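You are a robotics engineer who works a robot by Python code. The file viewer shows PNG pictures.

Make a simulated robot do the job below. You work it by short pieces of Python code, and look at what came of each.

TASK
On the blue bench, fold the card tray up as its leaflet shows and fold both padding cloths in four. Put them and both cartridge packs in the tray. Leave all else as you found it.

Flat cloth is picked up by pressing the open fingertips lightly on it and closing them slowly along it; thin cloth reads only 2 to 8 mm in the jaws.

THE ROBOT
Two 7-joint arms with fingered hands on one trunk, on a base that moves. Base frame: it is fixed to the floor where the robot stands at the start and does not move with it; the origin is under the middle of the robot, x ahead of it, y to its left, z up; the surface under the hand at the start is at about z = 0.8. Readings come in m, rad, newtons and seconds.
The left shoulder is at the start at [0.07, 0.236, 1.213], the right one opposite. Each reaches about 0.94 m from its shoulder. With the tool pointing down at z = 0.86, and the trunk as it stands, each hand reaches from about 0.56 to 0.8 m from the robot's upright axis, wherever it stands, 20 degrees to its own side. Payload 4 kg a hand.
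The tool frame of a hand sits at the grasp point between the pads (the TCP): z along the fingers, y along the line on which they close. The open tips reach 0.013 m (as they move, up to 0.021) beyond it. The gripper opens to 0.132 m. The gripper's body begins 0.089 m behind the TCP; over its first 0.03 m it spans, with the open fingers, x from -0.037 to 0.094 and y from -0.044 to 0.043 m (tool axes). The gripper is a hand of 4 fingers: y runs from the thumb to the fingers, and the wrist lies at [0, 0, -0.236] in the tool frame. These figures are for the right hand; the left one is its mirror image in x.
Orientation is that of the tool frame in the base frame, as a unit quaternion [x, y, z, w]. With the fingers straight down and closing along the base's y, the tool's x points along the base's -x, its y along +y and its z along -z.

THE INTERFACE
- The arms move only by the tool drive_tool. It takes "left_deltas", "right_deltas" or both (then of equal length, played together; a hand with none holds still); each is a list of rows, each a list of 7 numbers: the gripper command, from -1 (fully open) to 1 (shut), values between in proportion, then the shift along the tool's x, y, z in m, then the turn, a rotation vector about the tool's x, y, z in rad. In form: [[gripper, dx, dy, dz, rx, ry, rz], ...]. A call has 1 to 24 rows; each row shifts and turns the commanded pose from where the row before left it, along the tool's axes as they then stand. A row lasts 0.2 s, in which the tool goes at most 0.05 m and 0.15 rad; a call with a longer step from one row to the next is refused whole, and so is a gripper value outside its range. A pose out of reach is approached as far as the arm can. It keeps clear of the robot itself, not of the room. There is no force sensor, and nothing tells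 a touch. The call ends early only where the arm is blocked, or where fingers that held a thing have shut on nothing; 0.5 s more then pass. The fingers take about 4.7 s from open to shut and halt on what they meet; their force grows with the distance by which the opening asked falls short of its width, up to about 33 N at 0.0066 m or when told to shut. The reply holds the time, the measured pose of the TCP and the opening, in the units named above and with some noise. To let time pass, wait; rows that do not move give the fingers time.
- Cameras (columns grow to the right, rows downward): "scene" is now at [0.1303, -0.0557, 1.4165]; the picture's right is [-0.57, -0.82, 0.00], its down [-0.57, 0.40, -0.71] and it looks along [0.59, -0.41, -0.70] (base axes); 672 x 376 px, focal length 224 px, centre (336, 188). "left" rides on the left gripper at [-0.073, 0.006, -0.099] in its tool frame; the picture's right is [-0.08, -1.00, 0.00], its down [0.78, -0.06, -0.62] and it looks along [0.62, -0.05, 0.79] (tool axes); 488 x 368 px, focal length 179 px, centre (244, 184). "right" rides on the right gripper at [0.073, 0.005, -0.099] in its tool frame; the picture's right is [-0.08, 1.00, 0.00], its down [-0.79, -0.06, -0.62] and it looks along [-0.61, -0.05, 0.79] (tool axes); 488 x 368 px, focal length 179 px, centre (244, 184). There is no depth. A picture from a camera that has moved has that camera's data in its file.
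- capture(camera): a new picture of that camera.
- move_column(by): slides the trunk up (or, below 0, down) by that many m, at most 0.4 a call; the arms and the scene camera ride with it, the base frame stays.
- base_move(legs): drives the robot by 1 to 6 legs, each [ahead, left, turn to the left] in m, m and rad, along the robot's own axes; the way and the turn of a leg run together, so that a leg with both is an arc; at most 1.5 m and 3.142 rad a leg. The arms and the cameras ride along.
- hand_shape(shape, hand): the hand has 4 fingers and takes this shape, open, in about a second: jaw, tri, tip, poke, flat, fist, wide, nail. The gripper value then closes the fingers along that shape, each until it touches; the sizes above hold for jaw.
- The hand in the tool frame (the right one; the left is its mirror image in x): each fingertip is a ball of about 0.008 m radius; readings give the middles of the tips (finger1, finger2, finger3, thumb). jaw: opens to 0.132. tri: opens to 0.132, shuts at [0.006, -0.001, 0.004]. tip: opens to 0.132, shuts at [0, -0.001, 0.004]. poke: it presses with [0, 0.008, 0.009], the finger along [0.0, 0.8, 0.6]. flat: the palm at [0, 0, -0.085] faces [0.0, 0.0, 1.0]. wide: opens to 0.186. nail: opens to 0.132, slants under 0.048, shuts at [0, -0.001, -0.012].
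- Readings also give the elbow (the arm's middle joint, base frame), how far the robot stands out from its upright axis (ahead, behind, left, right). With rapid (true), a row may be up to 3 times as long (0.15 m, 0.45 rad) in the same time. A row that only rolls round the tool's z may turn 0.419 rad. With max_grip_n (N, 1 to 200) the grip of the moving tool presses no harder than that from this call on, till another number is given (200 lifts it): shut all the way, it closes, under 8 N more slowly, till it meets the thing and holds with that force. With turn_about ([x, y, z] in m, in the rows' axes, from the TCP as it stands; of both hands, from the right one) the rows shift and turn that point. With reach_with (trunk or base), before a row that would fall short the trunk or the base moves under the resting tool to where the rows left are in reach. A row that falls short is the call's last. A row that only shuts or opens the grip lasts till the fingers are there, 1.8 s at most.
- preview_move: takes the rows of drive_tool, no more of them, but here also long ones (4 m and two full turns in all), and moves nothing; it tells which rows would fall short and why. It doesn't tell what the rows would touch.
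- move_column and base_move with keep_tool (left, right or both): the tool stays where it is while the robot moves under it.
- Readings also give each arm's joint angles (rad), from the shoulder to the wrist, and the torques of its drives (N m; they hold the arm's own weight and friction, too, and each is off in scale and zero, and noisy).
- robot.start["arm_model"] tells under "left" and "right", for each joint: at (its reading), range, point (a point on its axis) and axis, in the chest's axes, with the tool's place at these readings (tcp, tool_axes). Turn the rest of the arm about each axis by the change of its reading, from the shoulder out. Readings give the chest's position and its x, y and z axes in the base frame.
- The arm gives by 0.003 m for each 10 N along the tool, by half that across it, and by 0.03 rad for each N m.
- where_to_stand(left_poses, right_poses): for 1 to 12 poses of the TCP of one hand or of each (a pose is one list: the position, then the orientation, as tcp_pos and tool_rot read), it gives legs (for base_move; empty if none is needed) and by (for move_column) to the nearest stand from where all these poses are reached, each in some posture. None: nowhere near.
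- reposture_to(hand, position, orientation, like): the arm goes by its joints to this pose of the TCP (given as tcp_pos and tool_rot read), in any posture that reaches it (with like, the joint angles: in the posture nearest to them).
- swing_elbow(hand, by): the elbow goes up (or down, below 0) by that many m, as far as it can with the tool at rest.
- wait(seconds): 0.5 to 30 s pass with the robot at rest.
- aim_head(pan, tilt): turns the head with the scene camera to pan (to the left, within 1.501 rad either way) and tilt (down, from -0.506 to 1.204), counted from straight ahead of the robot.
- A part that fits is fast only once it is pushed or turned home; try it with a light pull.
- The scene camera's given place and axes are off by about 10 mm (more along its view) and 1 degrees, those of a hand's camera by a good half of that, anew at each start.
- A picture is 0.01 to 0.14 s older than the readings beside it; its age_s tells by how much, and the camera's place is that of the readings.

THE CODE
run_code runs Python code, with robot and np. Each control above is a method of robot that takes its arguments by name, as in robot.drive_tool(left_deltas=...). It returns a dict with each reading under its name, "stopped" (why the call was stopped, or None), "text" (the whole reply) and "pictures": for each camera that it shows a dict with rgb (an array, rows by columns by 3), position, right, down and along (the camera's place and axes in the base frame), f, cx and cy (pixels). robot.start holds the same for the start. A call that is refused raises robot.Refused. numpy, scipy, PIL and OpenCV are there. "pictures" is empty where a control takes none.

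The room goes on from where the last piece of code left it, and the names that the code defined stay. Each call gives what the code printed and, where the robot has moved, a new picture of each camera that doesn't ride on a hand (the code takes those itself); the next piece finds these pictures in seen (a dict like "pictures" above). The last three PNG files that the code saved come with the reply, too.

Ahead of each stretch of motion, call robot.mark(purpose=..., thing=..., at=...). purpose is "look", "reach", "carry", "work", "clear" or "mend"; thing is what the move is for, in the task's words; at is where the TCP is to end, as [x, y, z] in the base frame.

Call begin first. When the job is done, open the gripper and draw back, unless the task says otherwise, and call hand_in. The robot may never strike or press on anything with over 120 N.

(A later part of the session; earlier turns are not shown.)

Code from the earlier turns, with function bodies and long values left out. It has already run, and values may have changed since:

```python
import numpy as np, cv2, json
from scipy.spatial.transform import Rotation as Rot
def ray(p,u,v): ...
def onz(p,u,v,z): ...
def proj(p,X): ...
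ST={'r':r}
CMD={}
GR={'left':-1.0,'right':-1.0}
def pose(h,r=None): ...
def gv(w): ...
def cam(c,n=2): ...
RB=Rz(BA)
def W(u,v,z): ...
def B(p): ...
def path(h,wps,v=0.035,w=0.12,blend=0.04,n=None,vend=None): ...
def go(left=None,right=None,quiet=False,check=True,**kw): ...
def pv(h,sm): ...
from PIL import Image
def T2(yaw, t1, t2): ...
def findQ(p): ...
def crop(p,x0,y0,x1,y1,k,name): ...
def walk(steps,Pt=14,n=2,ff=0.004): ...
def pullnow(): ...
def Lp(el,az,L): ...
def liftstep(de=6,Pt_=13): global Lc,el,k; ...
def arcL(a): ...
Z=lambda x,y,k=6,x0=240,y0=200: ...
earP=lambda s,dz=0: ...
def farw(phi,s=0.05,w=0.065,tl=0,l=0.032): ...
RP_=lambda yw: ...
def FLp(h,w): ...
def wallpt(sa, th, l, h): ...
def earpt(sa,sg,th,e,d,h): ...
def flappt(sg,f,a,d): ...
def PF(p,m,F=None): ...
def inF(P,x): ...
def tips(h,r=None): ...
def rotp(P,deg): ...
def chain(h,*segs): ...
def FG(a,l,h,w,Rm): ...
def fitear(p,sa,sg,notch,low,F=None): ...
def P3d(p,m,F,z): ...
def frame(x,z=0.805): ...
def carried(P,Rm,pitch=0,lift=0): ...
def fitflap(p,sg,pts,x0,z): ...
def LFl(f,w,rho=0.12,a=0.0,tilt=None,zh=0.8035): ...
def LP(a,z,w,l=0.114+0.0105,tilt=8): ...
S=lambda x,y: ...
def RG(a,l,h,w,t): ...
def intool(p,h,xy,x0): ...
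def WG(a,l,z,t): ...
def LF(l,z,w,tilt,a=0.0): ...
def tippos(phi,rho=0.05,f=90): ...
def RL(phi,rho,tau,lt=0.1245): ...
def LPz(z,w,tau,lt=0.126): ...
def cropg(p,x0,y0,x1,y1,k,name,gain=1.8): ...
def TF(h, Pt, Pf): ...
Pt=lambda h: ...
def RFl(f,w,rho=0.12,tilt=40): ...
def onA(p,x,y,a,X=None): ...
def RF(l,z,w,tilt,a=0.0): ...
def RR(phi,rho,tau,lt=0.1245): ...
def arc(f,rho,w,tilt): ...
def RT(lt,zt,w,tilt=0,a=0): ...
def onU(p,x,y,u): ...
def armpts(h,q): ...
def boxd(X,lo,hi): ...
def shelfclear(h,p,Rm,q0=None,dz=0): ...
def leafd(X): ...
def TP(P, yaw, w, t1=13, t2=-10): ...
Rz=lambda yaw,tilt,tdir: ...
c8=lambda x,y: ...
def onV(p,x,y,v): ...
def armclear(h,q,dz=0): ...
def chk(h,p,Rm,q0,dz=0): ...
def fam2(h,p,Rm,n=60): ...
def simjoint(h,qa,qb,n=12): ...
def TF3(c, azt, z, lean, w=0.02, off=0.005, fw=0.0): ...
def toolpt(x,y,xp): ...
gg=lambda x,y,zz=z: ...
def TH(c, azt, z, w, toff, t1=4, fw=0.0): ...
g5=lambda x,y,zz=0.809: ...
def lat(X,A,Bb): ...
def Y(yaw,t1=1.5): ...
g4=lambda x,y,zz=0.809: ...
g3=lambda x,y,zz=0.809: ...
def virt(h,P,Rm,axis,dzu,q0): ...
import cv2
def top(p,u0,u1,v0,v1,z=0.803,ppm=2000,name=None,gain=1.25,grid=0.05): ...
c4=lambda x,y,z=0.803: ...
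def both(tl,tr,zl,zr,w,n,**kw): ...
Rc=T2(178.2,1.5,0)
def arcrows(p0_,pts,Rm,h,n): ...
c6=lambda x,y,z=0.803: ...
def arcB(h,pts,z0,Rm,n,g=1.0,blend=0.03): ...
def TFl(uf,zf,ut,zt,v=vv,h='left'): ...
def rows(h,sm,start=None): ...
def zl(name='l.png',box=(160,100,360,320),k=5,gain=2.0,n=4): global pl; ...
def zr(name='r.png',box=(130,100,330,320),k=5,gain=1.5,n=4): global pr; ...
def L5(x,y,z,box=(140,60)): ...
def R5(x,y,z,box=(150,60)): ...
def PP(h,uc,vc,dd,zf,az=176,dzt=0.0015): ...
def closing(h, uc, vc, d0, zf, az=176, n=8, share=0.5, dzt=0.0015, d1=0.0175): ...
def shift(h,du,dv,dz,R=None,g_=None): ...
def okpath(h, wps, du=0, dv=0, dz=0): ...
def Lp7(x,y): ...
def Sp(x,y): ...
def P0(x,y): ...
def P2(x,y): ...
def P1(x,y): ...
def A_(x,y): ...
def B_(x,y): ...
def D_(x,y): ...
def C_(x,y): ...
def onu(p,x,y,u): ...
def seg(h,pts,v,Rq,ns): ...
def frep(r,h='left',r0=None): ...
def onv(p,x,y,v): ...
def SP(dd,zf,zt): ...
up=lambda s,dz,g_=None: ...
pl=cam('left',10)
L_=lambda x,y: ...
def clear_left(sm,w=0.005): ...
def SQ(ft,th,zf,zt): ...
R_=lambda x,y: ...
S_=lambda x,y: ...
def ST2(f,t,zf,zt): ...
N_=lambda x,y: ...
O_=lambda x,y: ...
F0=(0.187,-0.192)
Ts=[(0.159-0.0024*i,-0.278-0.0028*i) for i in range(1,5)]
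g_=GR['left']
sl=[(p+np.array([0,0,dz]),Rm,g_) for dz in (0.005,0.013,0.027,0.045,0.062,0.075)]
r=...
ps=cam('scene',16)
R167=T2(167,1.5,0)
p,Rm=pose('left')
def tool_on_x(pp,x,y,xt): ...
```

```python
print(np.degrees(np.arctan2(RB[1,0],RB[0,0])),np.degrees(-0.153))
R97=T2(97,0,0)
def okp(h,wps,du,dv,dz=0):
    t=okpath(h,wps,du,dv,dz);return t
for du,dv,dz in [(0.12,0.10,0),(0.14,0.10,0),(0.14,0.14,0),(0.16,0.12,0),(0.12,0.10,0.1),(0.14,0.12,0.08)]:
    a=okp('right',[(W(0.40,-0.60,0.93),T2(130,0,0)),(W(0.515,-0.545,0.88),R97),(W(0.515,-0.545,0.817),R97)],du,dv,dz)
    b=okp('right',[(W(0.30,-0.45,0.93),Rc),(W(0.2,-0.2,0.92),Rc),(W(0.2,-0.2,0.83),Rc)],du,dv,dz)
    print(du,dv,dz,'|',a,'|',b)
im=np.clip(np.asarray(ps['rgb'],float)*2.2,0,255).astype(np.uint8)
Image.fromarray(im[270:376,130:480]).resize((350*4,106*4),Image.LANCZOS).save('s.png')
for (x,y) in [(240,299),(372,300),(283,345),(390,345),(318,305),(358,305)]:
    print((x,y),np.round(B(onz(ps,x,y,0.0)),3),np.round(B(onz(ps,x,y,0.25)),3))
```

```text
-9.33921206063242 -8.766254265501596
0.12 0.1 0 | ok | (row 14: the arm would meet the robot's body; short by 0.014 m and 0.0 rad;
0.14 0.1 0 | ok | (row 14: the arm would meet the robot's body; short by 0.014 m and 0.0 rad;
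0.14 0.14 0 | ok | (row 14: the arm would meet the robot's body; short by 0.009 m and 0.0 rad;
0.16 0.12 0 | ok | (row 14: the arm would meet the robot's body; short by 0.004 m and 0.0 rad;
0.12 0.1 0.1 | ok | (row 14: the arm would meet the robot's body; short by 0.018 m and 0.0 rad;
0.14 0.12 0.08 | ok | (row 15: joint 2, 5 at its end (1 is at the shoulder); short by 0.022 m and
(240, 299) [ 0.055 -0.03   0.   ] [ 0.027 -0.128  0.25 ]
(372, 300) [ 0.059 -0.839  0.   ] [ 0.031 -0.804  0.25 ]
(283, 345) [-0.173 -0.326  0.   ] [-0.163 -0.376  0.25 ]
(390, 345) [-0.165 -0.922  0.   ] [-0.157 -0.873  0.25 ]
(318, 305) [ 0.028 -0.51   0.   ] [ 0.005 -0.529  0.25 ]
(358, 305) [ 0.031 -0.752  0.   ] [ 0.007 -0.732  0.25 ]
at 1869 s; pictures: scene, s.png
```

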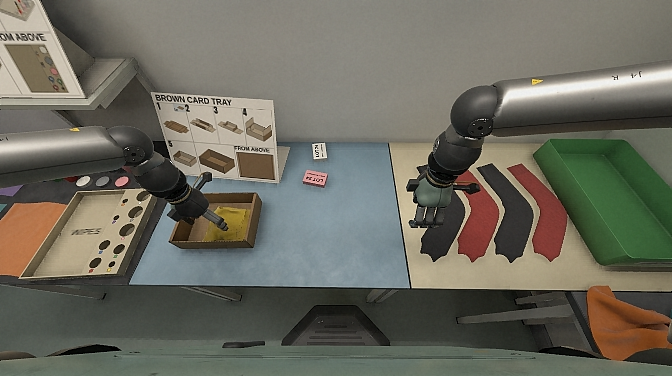

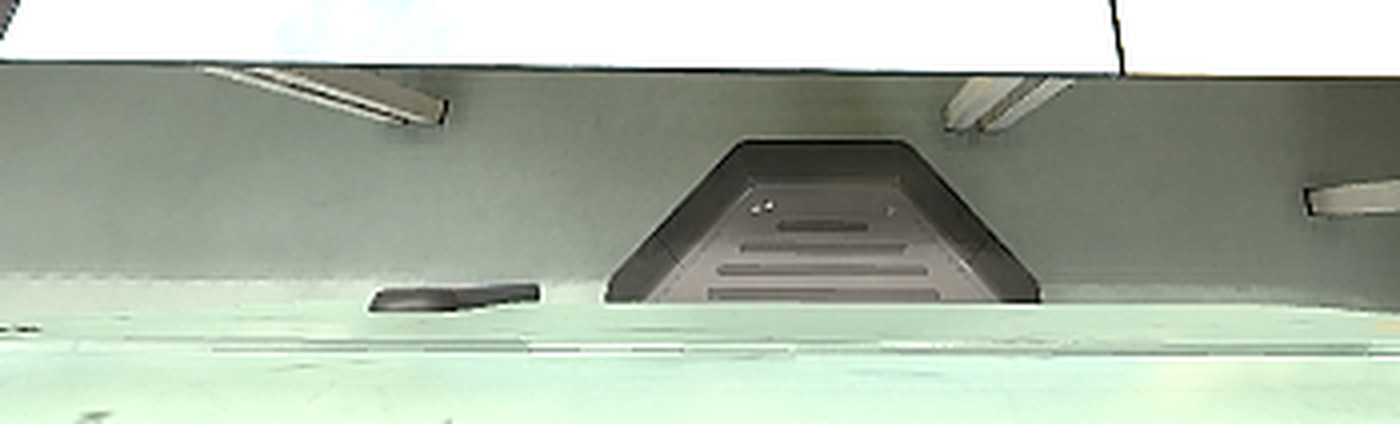

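```python
def ps7(p,Rm): return list(map(float,np.r_[p,Rot.from_matrix(Rm).as_quat()]))
poses=[ps7(W(0.52,-0.545,0.817),R97),ps7(W(0.389,-0.536,0.817),R167),ps7(W(0.2,-0.29,0.83),Rc),ps7(W(0.2,-0.2,0.83),Rc),ps7(W(0.2,-0.2,0.92),Rc)]
t=robot.where_to_stand(right_poses=poses);print(t['text'])
t=robot.where_to_stand(left_poses=[ps7(W(0.52,-0.545,0.817),T2(277,0,0)),ps7(W(0.2,-0.2,0.83),Rc),ps7(W(0.2,-0.2,0.92),Rc)]);print(t['text'])
# leaflet corners
for (x,y,z) in [(278,183,0.805),(175,176,0.805),(290,147,0.805)]: print(np.round(B(onz(ps,x,y,z)),3))
print([np.round(onv(ps,272,100,v),3) for v in (-0.40,-0.41,-0.42,-0.43)])
```

```text
legs: [[0.15, 0.15, 0.0], [0.0, 0.0, 0.262]]
by: -0.1
legs: [[0.075, 0.075, 0.0], [0.0, 0.0, -0.524]]
by: -0.2
[ 0.372 -0.393  0.805]
[0.401 0.02  0.805]
[ 0.56  -0.416  0.805]
[array([ 0.546, -0.4  ,  1.048]), array([ 0.517, -0.41 ,  1.069]), array([ 0.488, -0.42 ,  1.09 ]), array([ 0.459, -0.43 ,  1.11 ])]
at 1869 s; pictures: scene
```

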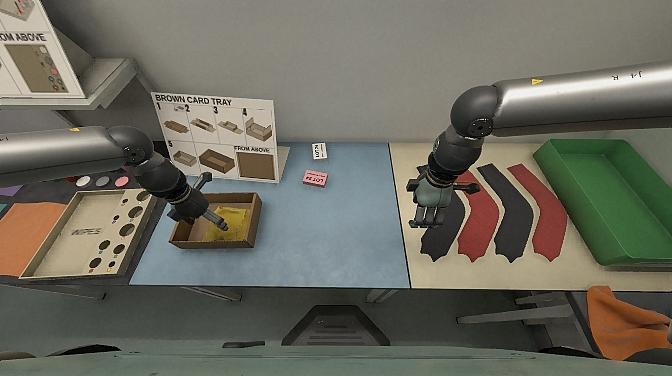

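```python
robot.mark(purpose='clear',thing='card tray',at=W(0.06,-0.15,1.01).tolist())
sl=path('left',[(W(0.14,-0.22,0.96),T2(75,0,0),GR['left']),(W(0.06,-0.15,1.01),T2(95,0,0),GR['left'])],v=0.03)
a=pv('left',sl);print(len(sl),a[:200]);assert a.startswith('every')
r=go(left=sl,quiet=True)
print(np.round(B(np.array(r['left_elbow'])),3),np.round(B(np.array(r['right_elbow'])),3))
for du,dv,dz in [(0.13,0.15,0),(0.13,0.20,0),(0.15,0.18,0),(0.15,0.22,0),(0.14,0.18,0.08)]:
    a=okp('right',[(W(0.40,-0.60,0.93),T2(130,0,0)),(W(0.517,-0.545,0.88),R97),(W(0.517,-0.545,0.817),R97)],du,dv,dz)
    b=okp('right',[(W(0.30,-0.45,0.93),Rc),(W(0.2,-0.2,0.92),Rc),(W(0.2,-0.2,0.83),Rc)],du,dv,dz)
    print(du,dv,dz,'|',a,'|',b)
ps=cam('scene',12);top(ps,0.08,0.32,-0.38,-0.09,z=0.816,ppm=4000,name='s.png',gain=1.5,grid=0.025);
```

```text
9 every row is in reach
[-0.199 -0.041  1.361] [ 0.073 -1.084  1.407]
0.13 0.15 0 | ok | (row 15: the arm would meet the robot's body; short by 0.033 m and 0.0 rad;
0.13 0.2 0 | ok | (row 14: the arm would meet the robot's body; short by 0.011 m and 0.0 rad;
0.15 0.18 0 | ok | (row 14: the arm would meet the robot's body; short by 0.006 m and 0.0 rad;
0.15 0.22 0 | ok | (row 15: the arm would meet the robot's body; short by 0.025 m and 0.0 rad;
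0.14 0.18 0.08 | ok | (row 15: joint 2, 5 at its end (1 is at the shoulder); short by 0.021 m and
at 1872 s; pictures: scene, s.png
```

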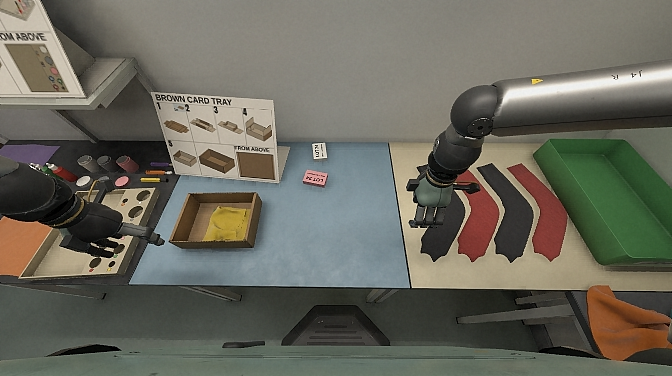

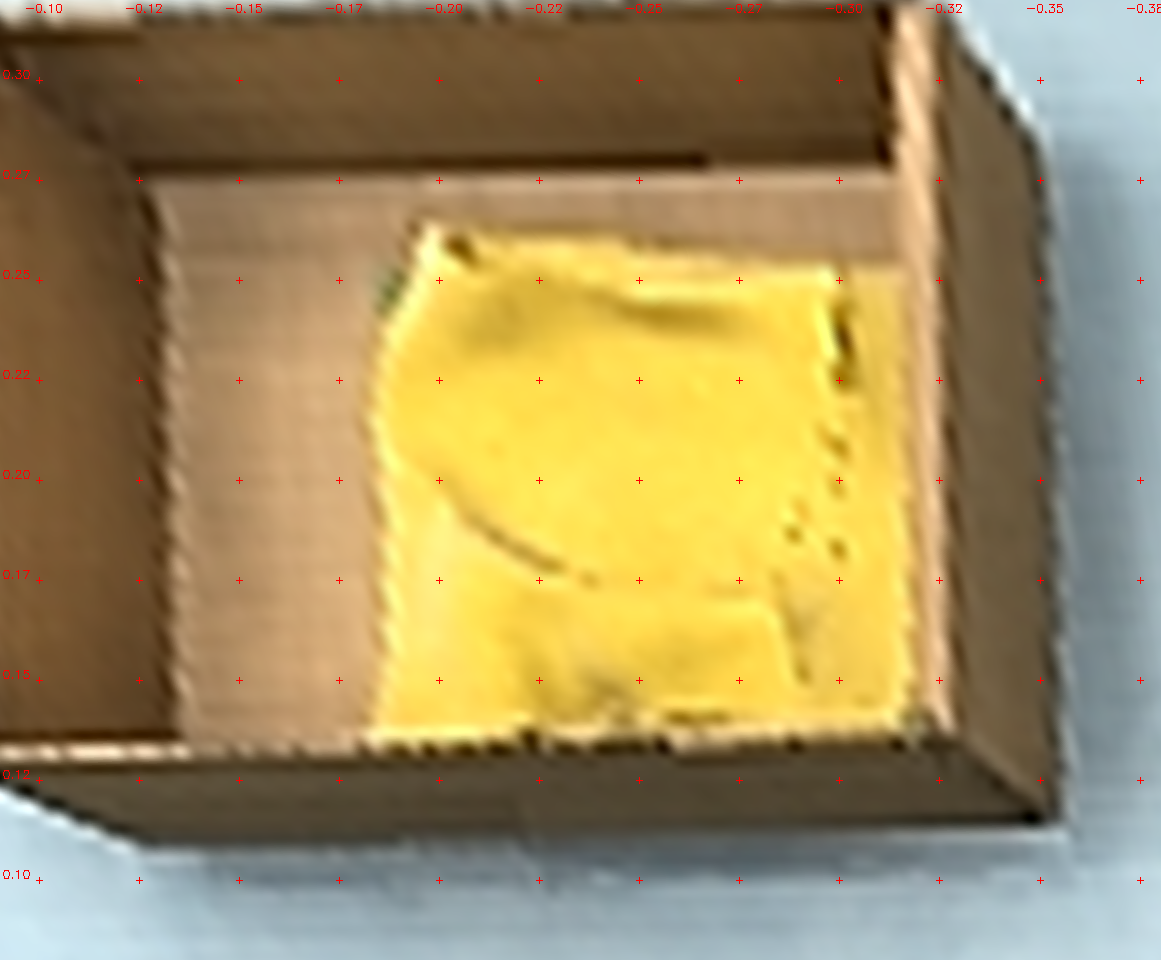

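```python
R167=T2(167.5,0,0)
robot.mark(purpose='reach',thing='pink cartridge pack',at=W(0.389,-0.539,0.818).tolist())
sl=path('left',[(W(0.22,-0.42,0.99),T2(135,0,0),gv(0.082)),(W(0.375,-0.54,0.92),T2(163,0,0),gv(0.08)),(W(0.389,-0.539,0.865),R167,gv(0.08))],v=0.035,w=0.12,blend=0.06)
a=pv('left',sl);print(len(sl),a[:200]);assert a.startswith('every')
r=go(left=sl,quiet=True);rl1=r
zl('l.png',box=(120,40,400,280),k=4,gain=1.1,n=6)
top(pl,0.32,0.46,-0.61,-0.47,z=0.823,ppm=6000,name='r.png',gain=1.0,grid=0.025);
print(np.round([B(t) for t in tips('left')],4))
```

```text
19 left hand would fall short: row 11, 12, 13, 14, 15, 16, 17, 18, 19 (row 11: joint 1, 2 at its end (1 is at the shoulder); short by 0.028 m and 0.07 rad; another posture of the arm reaches the last pos
Traceback (most recent call last):
  File "code653", line 4, in <module>
    a=pv('left',sl);print(len(sl),a[:200]);assert a.startswith('every')
                                                  ~~~~~~~~~~~~^^^^^^^^^
AssertionError
at 1872 s; pictures: scene
```

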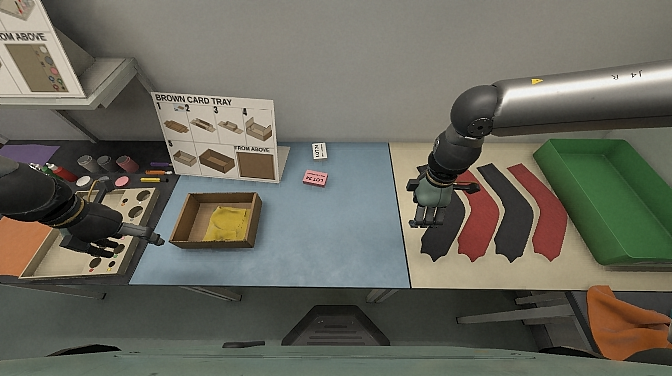

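```python
print(a);print(np.round(ST['r']['left_joint angles'],2))
print([(j['range']) for j in robot.start['arm_model']['left']['joints']] if 'joints' in robot.start['arm_model']['left'] else robot.start['arm_model']['left'])
c=[[(W(0.17,-0.26,0.94),T2(100,0,0)),(W(0.30,-0.46,0.92),T2(130,0,0)),(W(0.385,-0.539,0.885),R167),(W(0.389,-0.539,0.865),R167)],
   [(W(0.20,-0.20,0.96),T2(110,0,0)),(W(0.30,-0.46,0.92),T2(140,0,0)),(W(0.385,-0.539,0.885),R167),(W(0.389,-0.539,0.865),R167)],
   [(W(0.20,-0.42,0.92),T2(135,0,0)),(W(0.375,-0.54,0.89),T2(163,0,0)),(W(0.389,-0.539,0.865),R167)]]
for w_ in c:
    sl=path('left',[(p,Rm,gv(0.08)) for p,Rm in w_],v=0.035,w=0.12,blend=0.06);print(len(sl),pv('left',sl)[:300])
```

```text
left hand would fall short: row 11, 12, 13, 14, 15, 16, 17, 18, 19 (row 11: joint 1, 2 at its end (1 is at the shoulder); short by 0.028 m and 0.07 rad; another posture of the arm reaches the last pose; with reach_with the robot looks for a place from which the rows are in reach)
[ 1.1   1.69 -1.22  2.19 -1.44 -0.02 -2.55]
{'at': [2.02703, -0.04241, -1.91724, 1.58284, -1.1877, 0.44296, -1.50727], 'range': [[-1.15192, 2.96706], [-0.40143, 2.56563], [-2.56563, 2.56563], [0.03491, 2.51327], [-1.46608, 1.46608], [-2.00713, 2.00713], [-3.00197, 3.00197]], 'point': [[0.0664, 0.1646, 0.0002], [0.0664, 0.2378, 0.0], [0.1598, 0.2335, 0.0462], [0.3812, 0.1939, 0.1438], [0.4384, -0.0711, 0.0663], [0.4728, -0.0741, -0.0042], [0.4733, -0.0747, -0.0592]], 'axis': [[0.0, -1.0, 0.0019], [-0.4431, 0.0017, 0.8965], [-0.8957, 0.0416, -0.4428], [0.4297, 0.3377, -0.8374], [-0.897, 0.0529, -0.4389], [0.0642, 0.9979, -0.0109], [-0.0107, 0.0116, 0.9999]], 'slides': [False, False, False, False, False, False, False], 'tcp': [0.4753, -0.0768, -0.2405], 'tool_axes': [[-0.9999, 0.0006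, -0.0107], [0.0007, 0.9999, -0.0116], [0.0107, -0.0116, -0.9999]]}
20 every row is in reach
20 left hand would fall short: row 11, 12, 13, 14, 15, 16, 17, 18, 19, 20 (row 11: joint 1, 2 at its end (1 is at the shoulder); short by 0.023 m and 0.035 rad; another posture of the arm reaches the last pose; with reach_with the robot looks for a place from which the rows are in reach)
19 left hand would fall short: row 10, 11, 12, 13, 14, 15, 16, 17, 18, 19 (row 10: joint 1, 2 at its end (1 is at the shoulder); short by 0.022 m and 0.052 rad; another posture of the arm reaches the last pose; with reach_with the robot looks for a place from which the rows are in reach)
at 1872 s; pictures: scene
```

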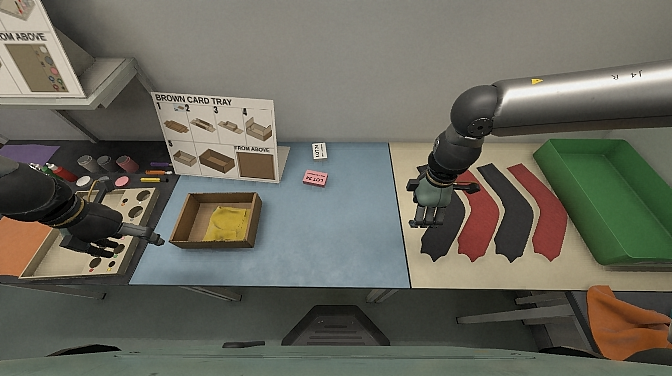

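```python
w_=c[0]
sl=path('left',[(p,Rm,gv(0.08)) for p,Rm in w_],v=0.035,w=0.12,blend=0.06)
a=pv('left',sl+[(W(0.389,-0.539,0.84),R167,gv(0.08)),(W(0.389,-0.539,0.816),R167,gv(0.08))]);print(a[:200]);assert a.startswith('every')
print(np.round([B(s[0]) for s in sl],3)[::2].tolist())
robot.mark(purpose='reach',thing='pink cartridge pack',at=W(0.389,-0.539,0.818).tolist())
r=go(left=sl,quiet=True);rl1=r
print(np.round(r['left_joint angles'],2),np.round(B(np.array(r['left_elbow'])),3))
zl('l.png',box=(120,40,400,280),k=4,gain=1.1,n=6)
top(pl,0.32,0.46,-0.61,-0.47,z=0.823,ppm=6000,name='r.png',gain=1.0,grid=0.025);
print(np.round([B(t) for t in tips('left')],4))
```

```text
every row is in reach
[[0.071, -0.161, 1.003], [0.114, -0.204, 0.976], [0.157, -0.247, 0.948], [0.196, -0.299, 0.936], [0.232, -0.355, 0.93], [0.268, -0.411, 0.925], [0.304, -0.462, 0.918], [0.334, -0.491, 0.906], [0.364, -0.519, 0.894], [0.386, -0.537, 0.874]]
[ 1.4   0.01 -1.93  0.68 -1.2   0.17 -1.07] [ 0.149 -0.411  1.276]
[[ 0.3482 -0.506   0.8599]
 [ 0.3428 -0.5278  0.8604]
 [ 0.3384 -0.5504  0.8606]
 [ 0.4379 -0.549   0.8613]]
at 1877 s; pictures: scene, l.png, r.png
```

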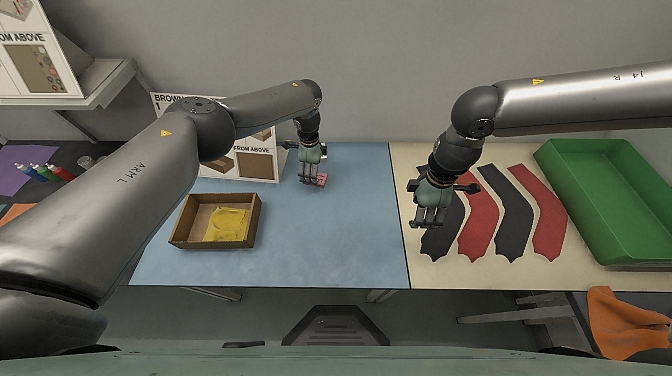

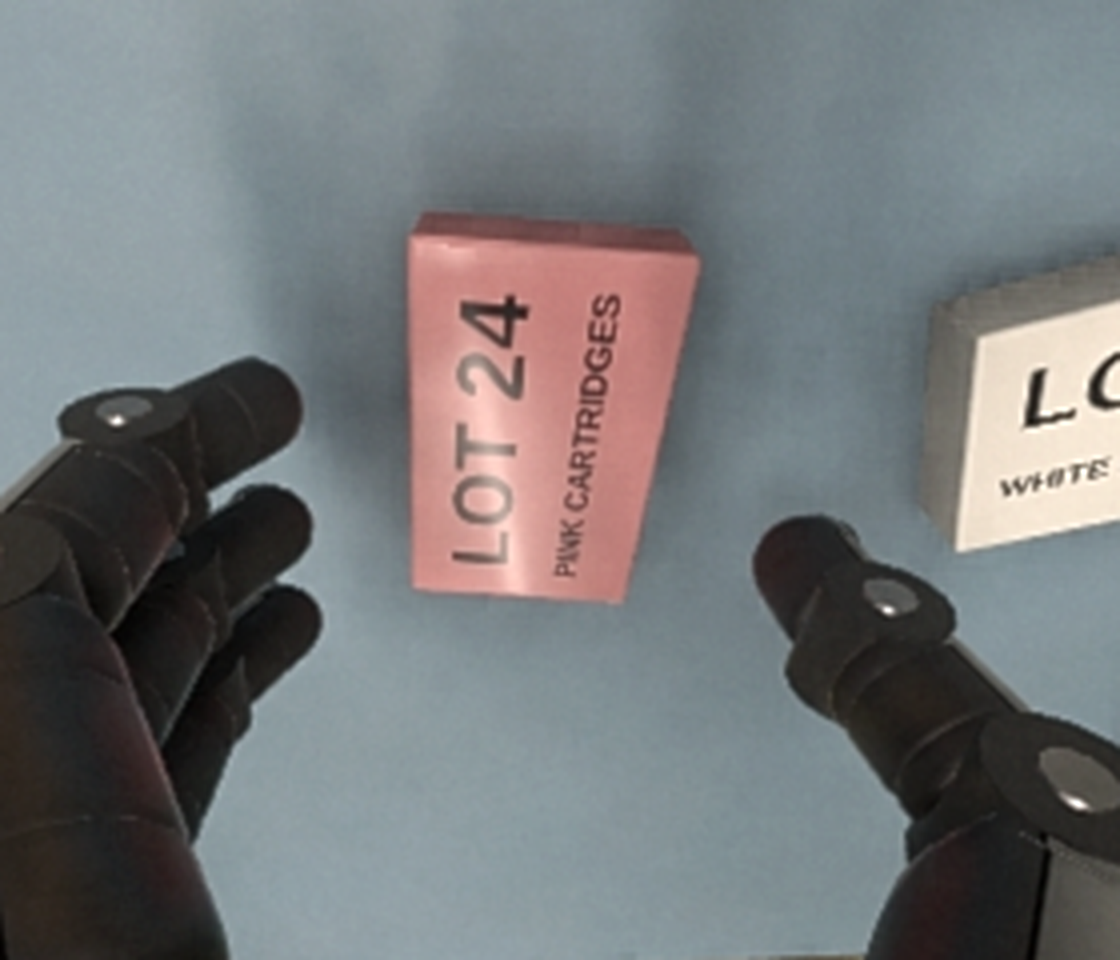

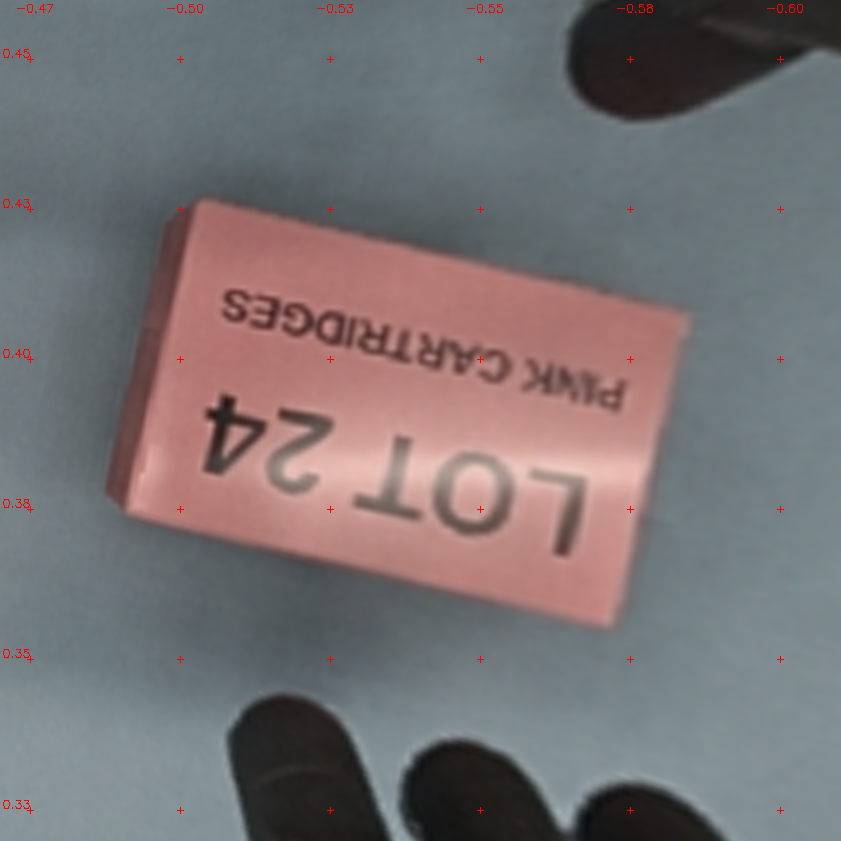

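```python
Rp=T2(166.8,0,0)
sl=[(W(0.3895,-0.5383,z),Rp,gv(w)) for z,w in ((0.855,0.077),(0.842,0.073),(0.83,0.069),(0.823,0.065),(0.8205,0.061))]
sl+=[(W(0.3895,-0.5383,0.8205),Rp,1.0)]
r=go(left=sl,quiet=True,max_grip_n=6);frep(r)
print(np.round(r['left_fingertips'],4).tolist())
zl('l.png',box=(120,40,400,280),k=4,gain=1.1,n=4)
```

```text
left F [-0.2 -0.2  0.1] err [ 0.6 -0.2  0. ] tips z [0.8154, 0.8156, 0.8154, 0.817] loc dz [-0.3 -0.1  0.3 -0.6] w 0.0515
[[-0.0236, 0.0328, 0.0053], [0.0005, 0.0337, 0.005], [0.0228, 0.0332, 0.0052], [-0.0003, -0.0353, 0.0034]]
at 1881 s; pictures: scene, l.png
```

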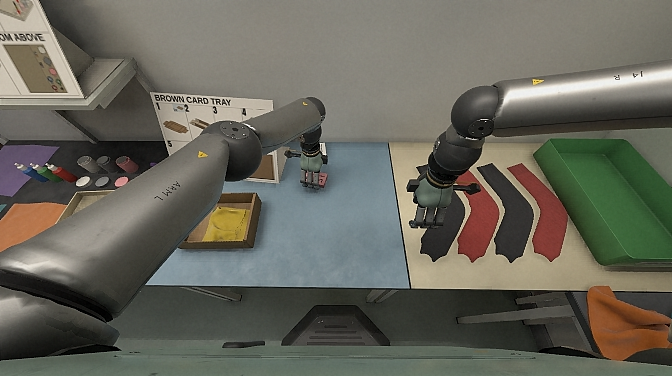

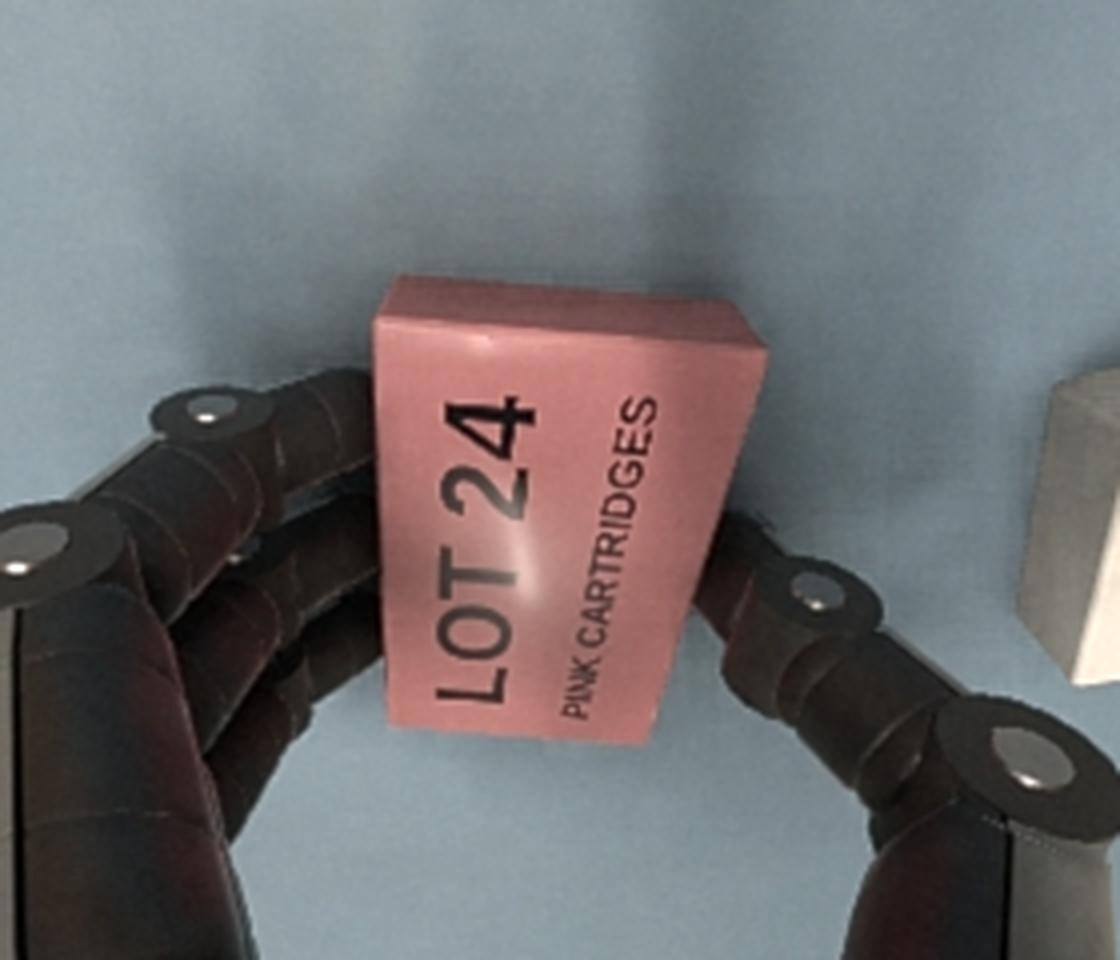

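```python
R181=T2(181,0,0)
robot.mark(purpose='carry',thing='pink cartridge pack',at=W(0.2,-0.288,0.833).tolist())
sl=path('left',[(W(0.385,-0.538,0.865),Rp,1.0),(W(0.325,-0.515,0.915),T2(171,0,0),1.0),(W(0.225,-0.36,0.925),R181,1.0),(W(0.201,-0.287,0.905),R181,1.0)],v=0.025,w=0.12,blend=0.04)
a=pv('left',sl+[(W(0.201,-0.287,0.865),R181,1.0),(W(0.201,-0.287,0.83),R181,1.0)]);print(len(sl),a[:200]);assert a.startswith('every')
r=go(left=sl,quiet=True);rl1=r;print(r['left_gripper_width'])
zl('l.png',box=(100,20,420,300),k=4,gain=1.2,n=6)
top(pl,0.09,0.31,-0.38,-0.15,z=0.873,ppm=4500,name='r.png',gain=1.2,grid=0.025);
```

```text
18 every row is in reach
0.0515
at 1885 s; pictures: scene, l.png, r.png
```

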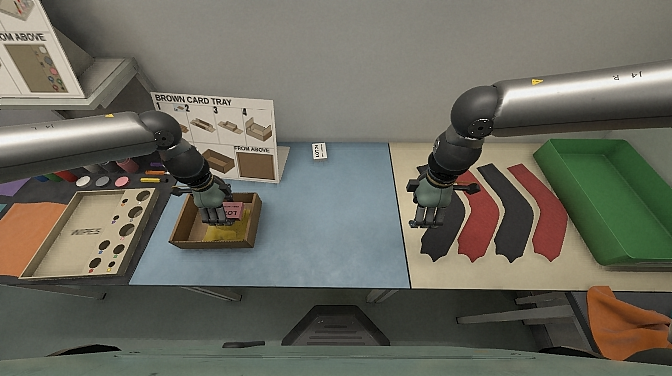

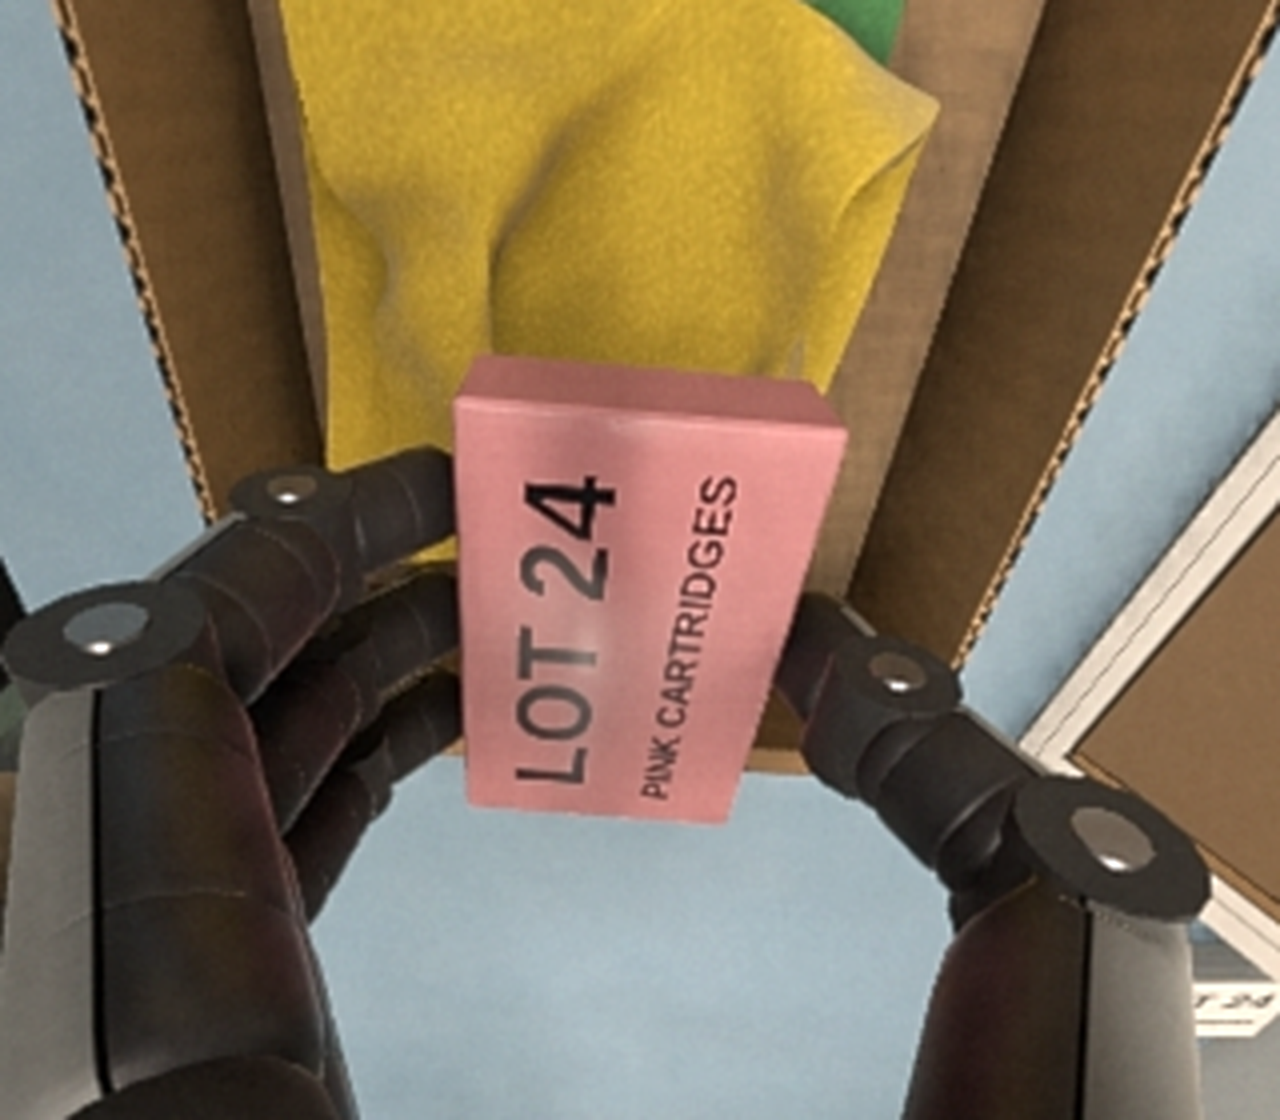

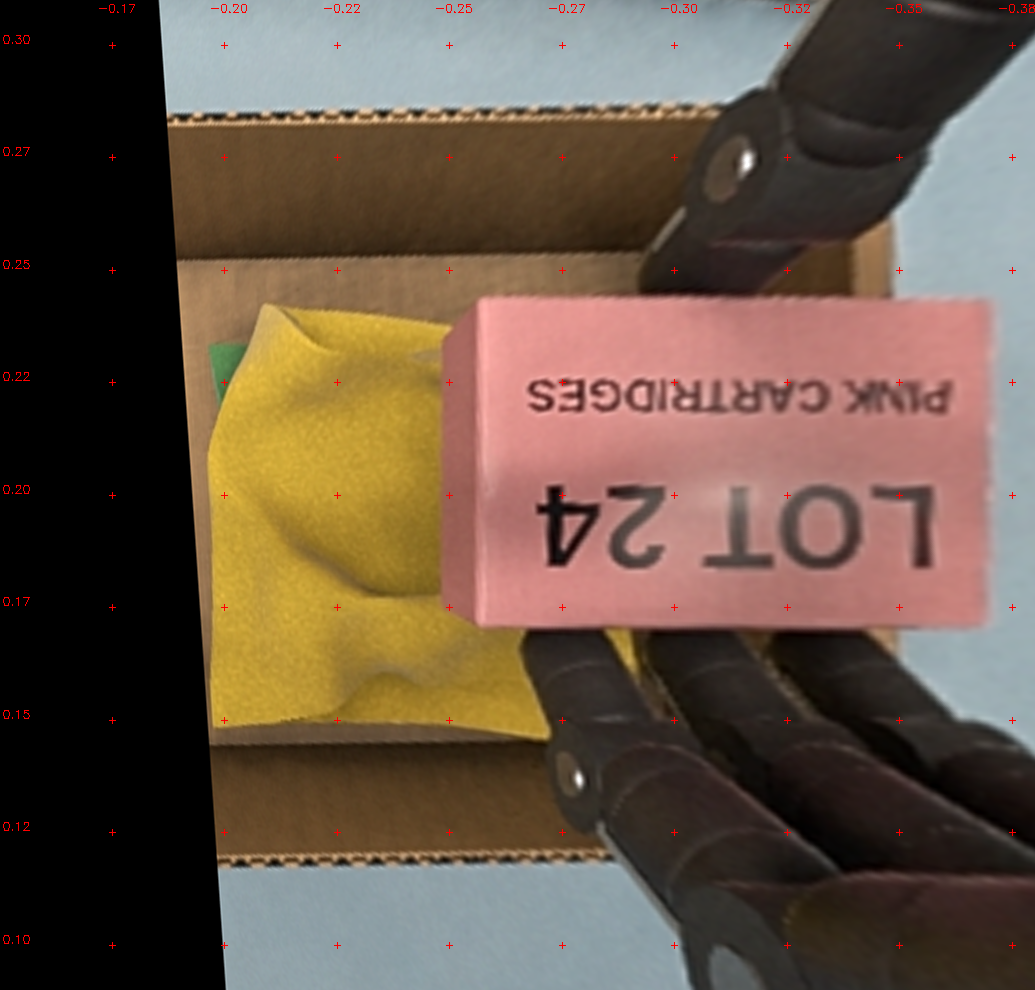

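```python
sl=[(W(0.2017,-0.289,z),R181,1.0) for z in (0.897,0.883,0.868,0.854,0.844,0.838,0.835)]
r=go(left=sl,quiet=True);frep(r)
zl('l.png',box=(100,20,420,300),k=4,gain=1.3,n=4)
```

```text
left F [-0.1 -0.7 -0.5] err [1.5 0.  0.3] tips z [0.8302, 0.8304, 0.8302, 0.8317] loc dz [0. 0. 0. 0.] w 0.0512
at 1887 s; pictures: scene, l.png
```

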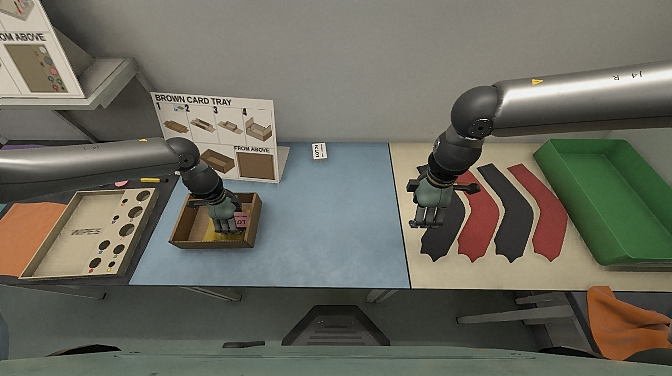

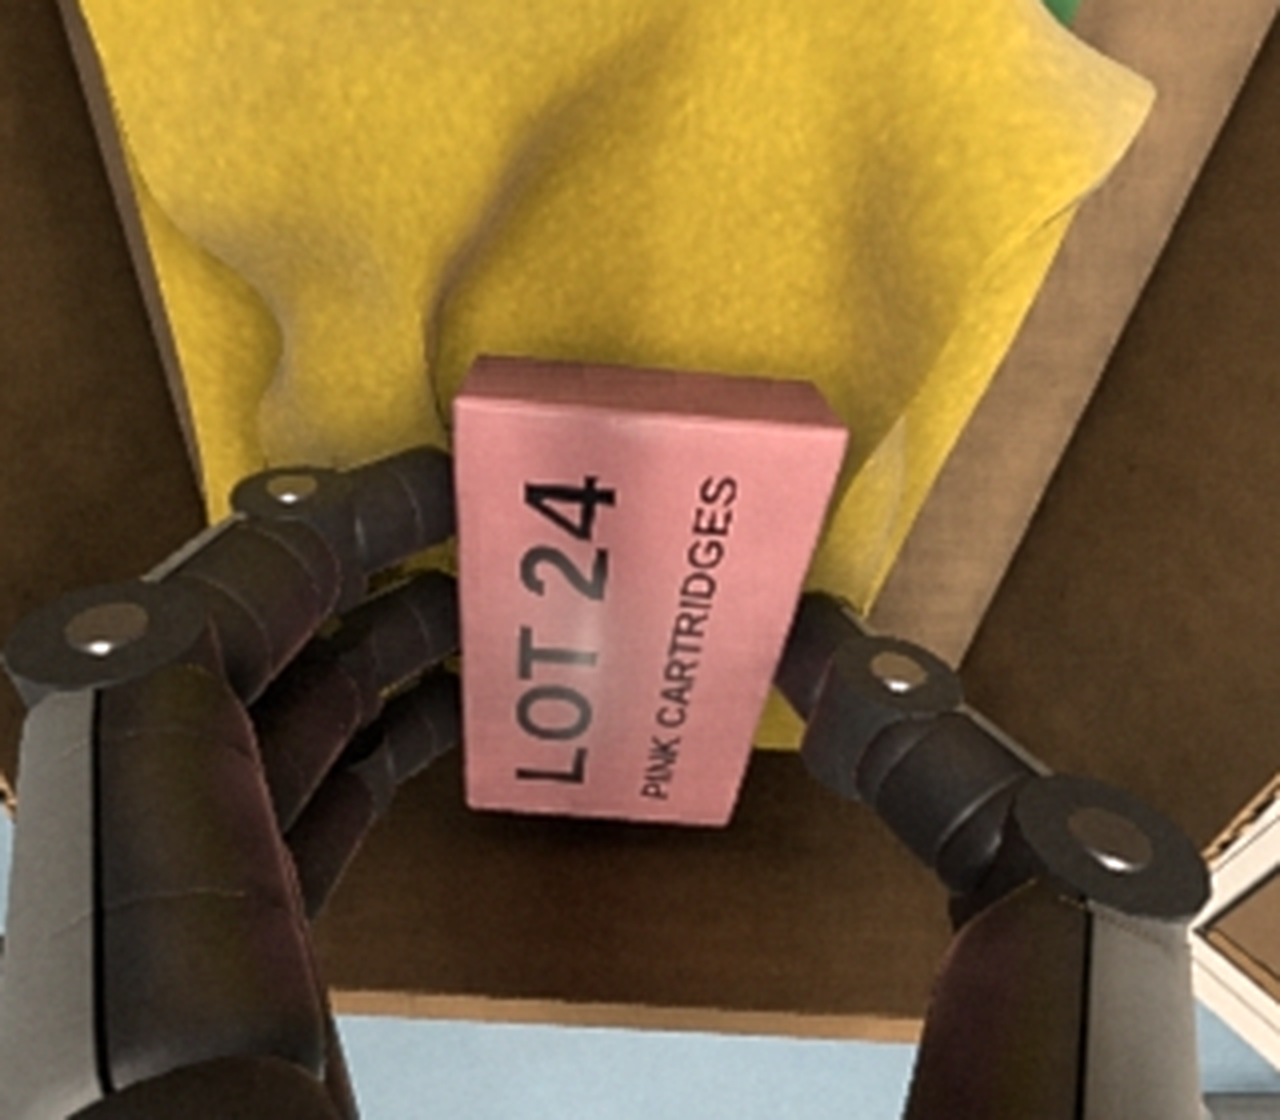

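```python
r=go(left=[(W(0.2017,-0.289,0.8322),R181,1.0)],quiet=True);frep(r)
robot.mark(purpose='clear',thing='pink cartridge pack',at=W(0.2017,-0.289,0.91).tolist())
sl=[(W(0.2017,-0.289,z),R181,gv(w)) for z,w in ((0.8322,0.057),(0.8325,0.062),(0.836,0.065),(0.848,0.066),(0.866,0.067),(0.886,0.069),(0.905,0.073))]
r=go(left=sl,quiet=True);frep(r)
zl('l.png',box=(100,0,420,280),k=4,gain=1.2,n=6)
ps=cam('scene',6);crop(ps,155,160,285,270,8,'s.png')
```

```text
left F [ 0.  -0.8 -1. ] err [ 1.4 -0.7 -0.1] tips z [0.827, 0.8272, 0.827, 0.8285] loc dz [0. 0. 0. 0.] w 0.0512
left F [ 0.1 -0.1 -0.8] err [ 0.7 -0.3  0.2] tips z [0.9004, 0.9005, 0.9, 0.9028] loc dz [-0.4 -0.2  0.1 -1.1] w 0.0715
at 1890 s; pictures: scene, l.png, s.png
```

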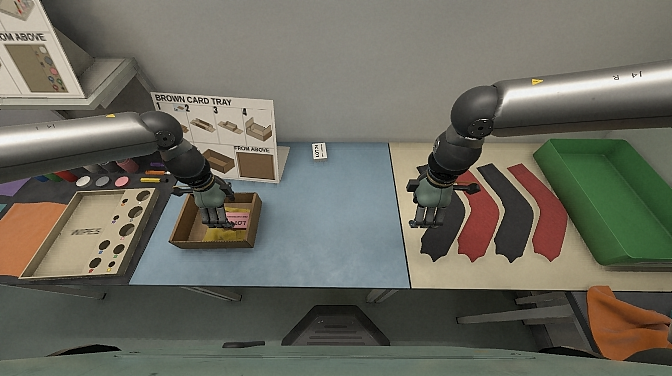

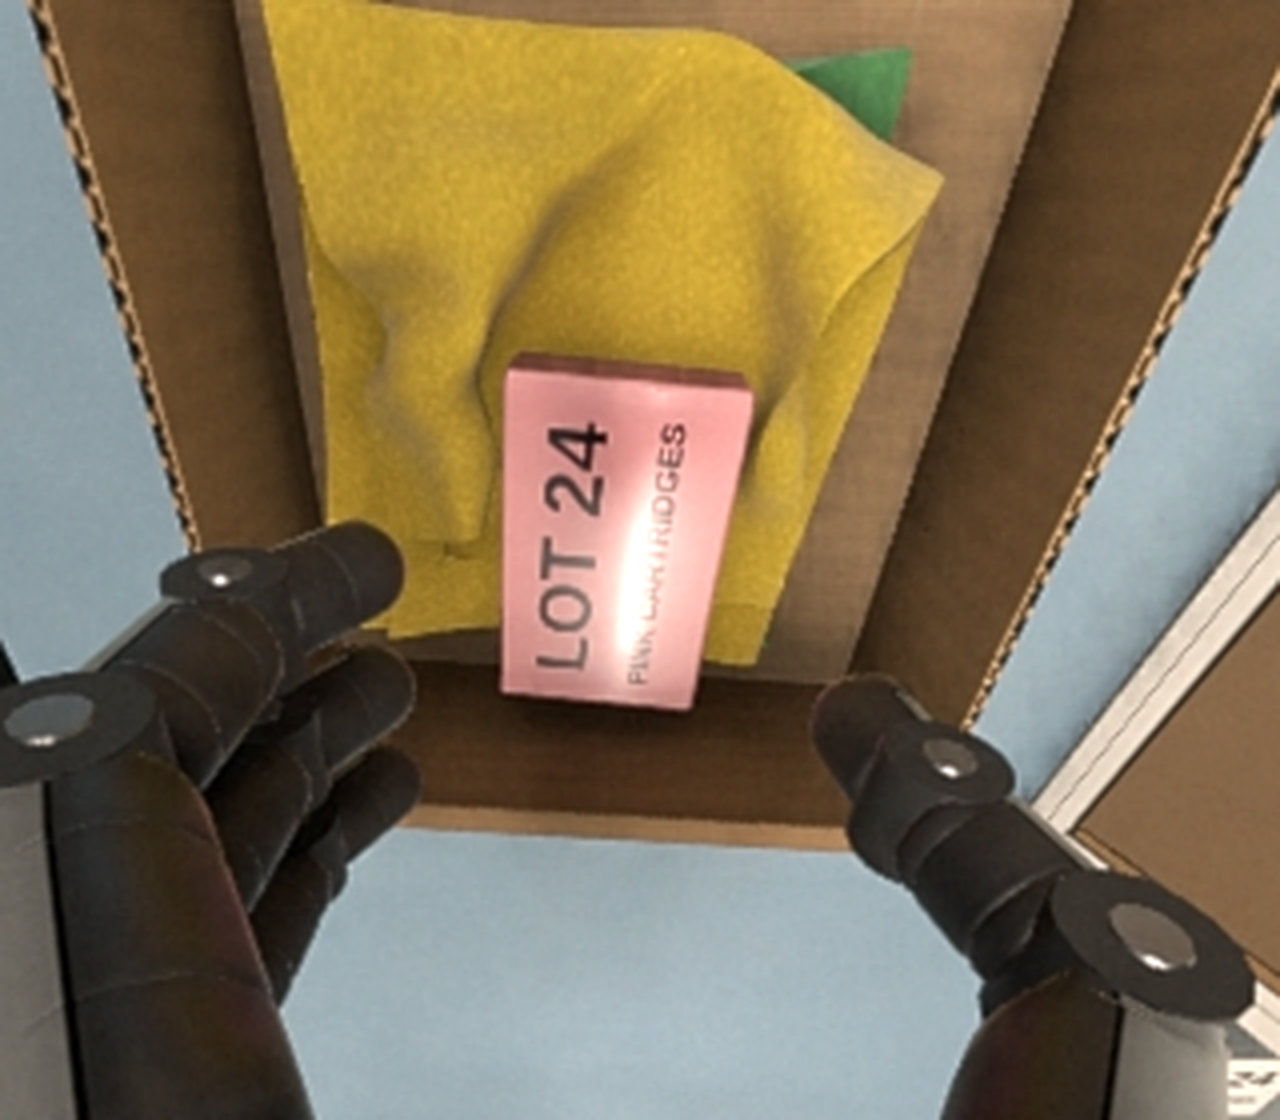

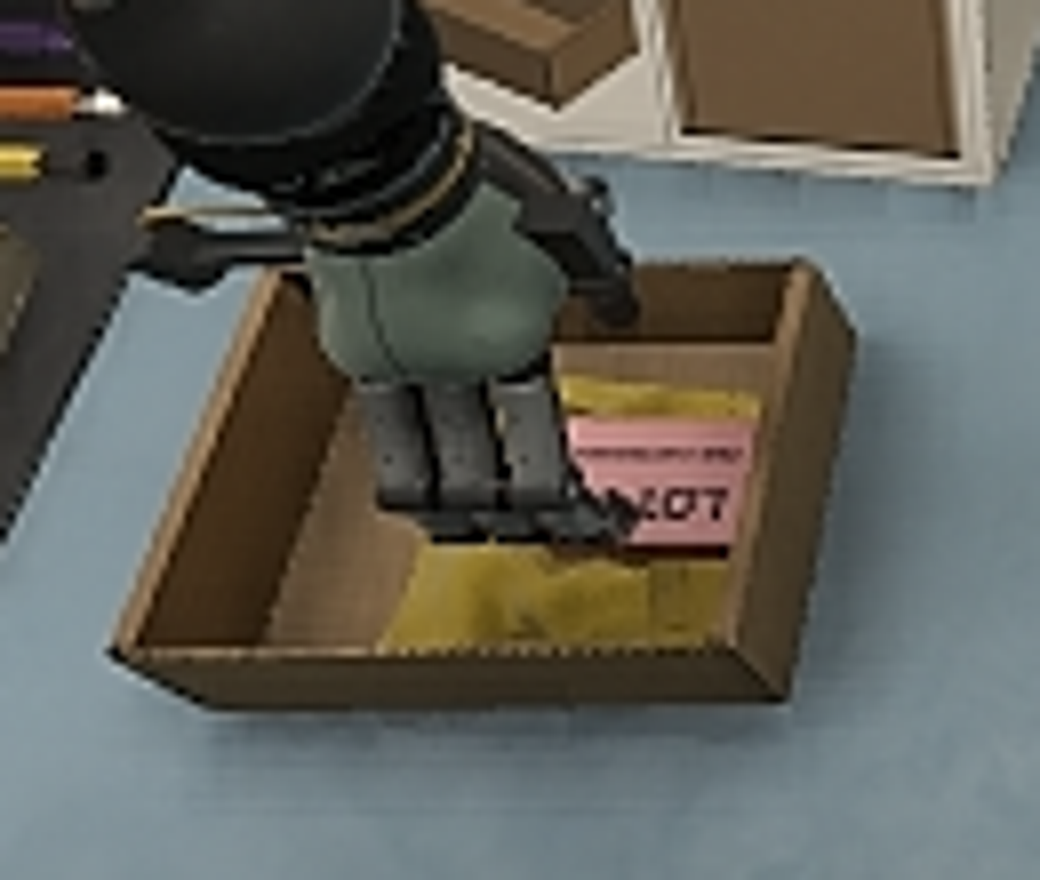

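```python
for du,dv,dz,t in [(0.15,0.125,0,0),(0.17,0.145,0,0),(0.15,0.125,0.1,0),(0.15,0.125,0,7),(0.13,0.105,0.1,7),(0.16,0.135,0.06,0)]:
    Rw=T2(277,0,-t)
    zt=RB.T@Rw[:,2]
    a=okpath('left',[(W(0.43,-0.38,0.92),T2(230,0,0)),(W(0.49,-0.54,0.89),Rw),(W(0.518,-0.545,0.87),Rw),(W(0.518,-0.545,0.82),Rw)],du,dv,dz)
    b=okpath('left',[(W(0.30,-0.33,0.92),R181),(W(0.2,-0.198,0.91),R181),(W(0.2,-0.198,0.83),R181)],du,dv,dz)
    print(du,dv,dz,t,np.round(zt,2),'|',a,'|',b)
```

```text
0.15 0.125 0 0 [ 0.  0. -1.] | (row 18: joint 2, 3 at its end (1 is at the shoulder); short by 0.012 m and | ok
0.17 0.145 0 0 [ 0.  0. -1.] | (row 19: joint 2, 3 at its end (1 is at the shoulder); short by 0.012 m and | ok
0.15 0.125 0.1 0 [ 0.  0. -1.] | ok | ok
0.15 0.125 0 7 [ 0.12  0.01 -0.99] | ok | ok
0.13 0.105 0.1 7 [ 0.12  0.01 -0.99] | ok | ok
0.16 0.135 0.06 0 [ 0.  0. -1.] | ok | ok
at 1890 s; pictures: scene
```

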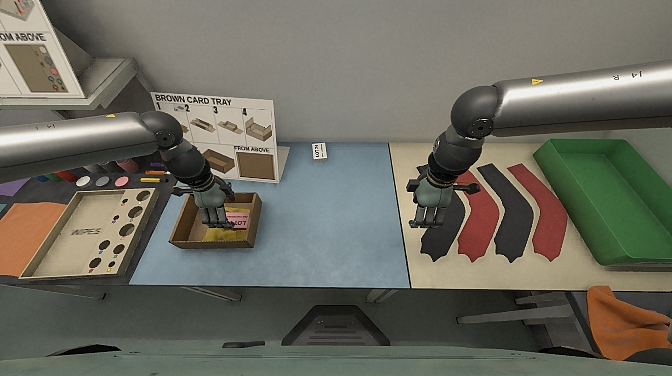

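```python
pr=cam('right',4);pl=cam('left',4)
def draw(p,name):
    im=np.clip(np.asarray(p['rgb'],float)*1.5,0,255).astype(np.uint8);im=np.ascontiguousarray(np.array(Image.fromarray(im).resize((1464,1104),Image.LANCZOS)))
    for u in (-0.3,-0.25,-0.2,-0.15,-0.1,0):
        pts=[(proj(p,W(u,-0.628,z))+0.5)*3 for z in (0.3,0.5,0.7,0.8,0.9,1.0)]
        for a_,b_ in zip(pts,pts[1:]): cv2.line(im,tuple(map(int,a_)),tuple(map(int,b_)),(255,0,0),1)
        cv2.putText(im,'%.2f'%u,tuple(map(int,pts[3])),0,0.5,(255,255,0),1)
    Image.fromarray(im).save(name)
draw(pr,'r.png');draw(pl,'l.png')
```

```text
at 1890 s; pictures: r.png, l.png
```

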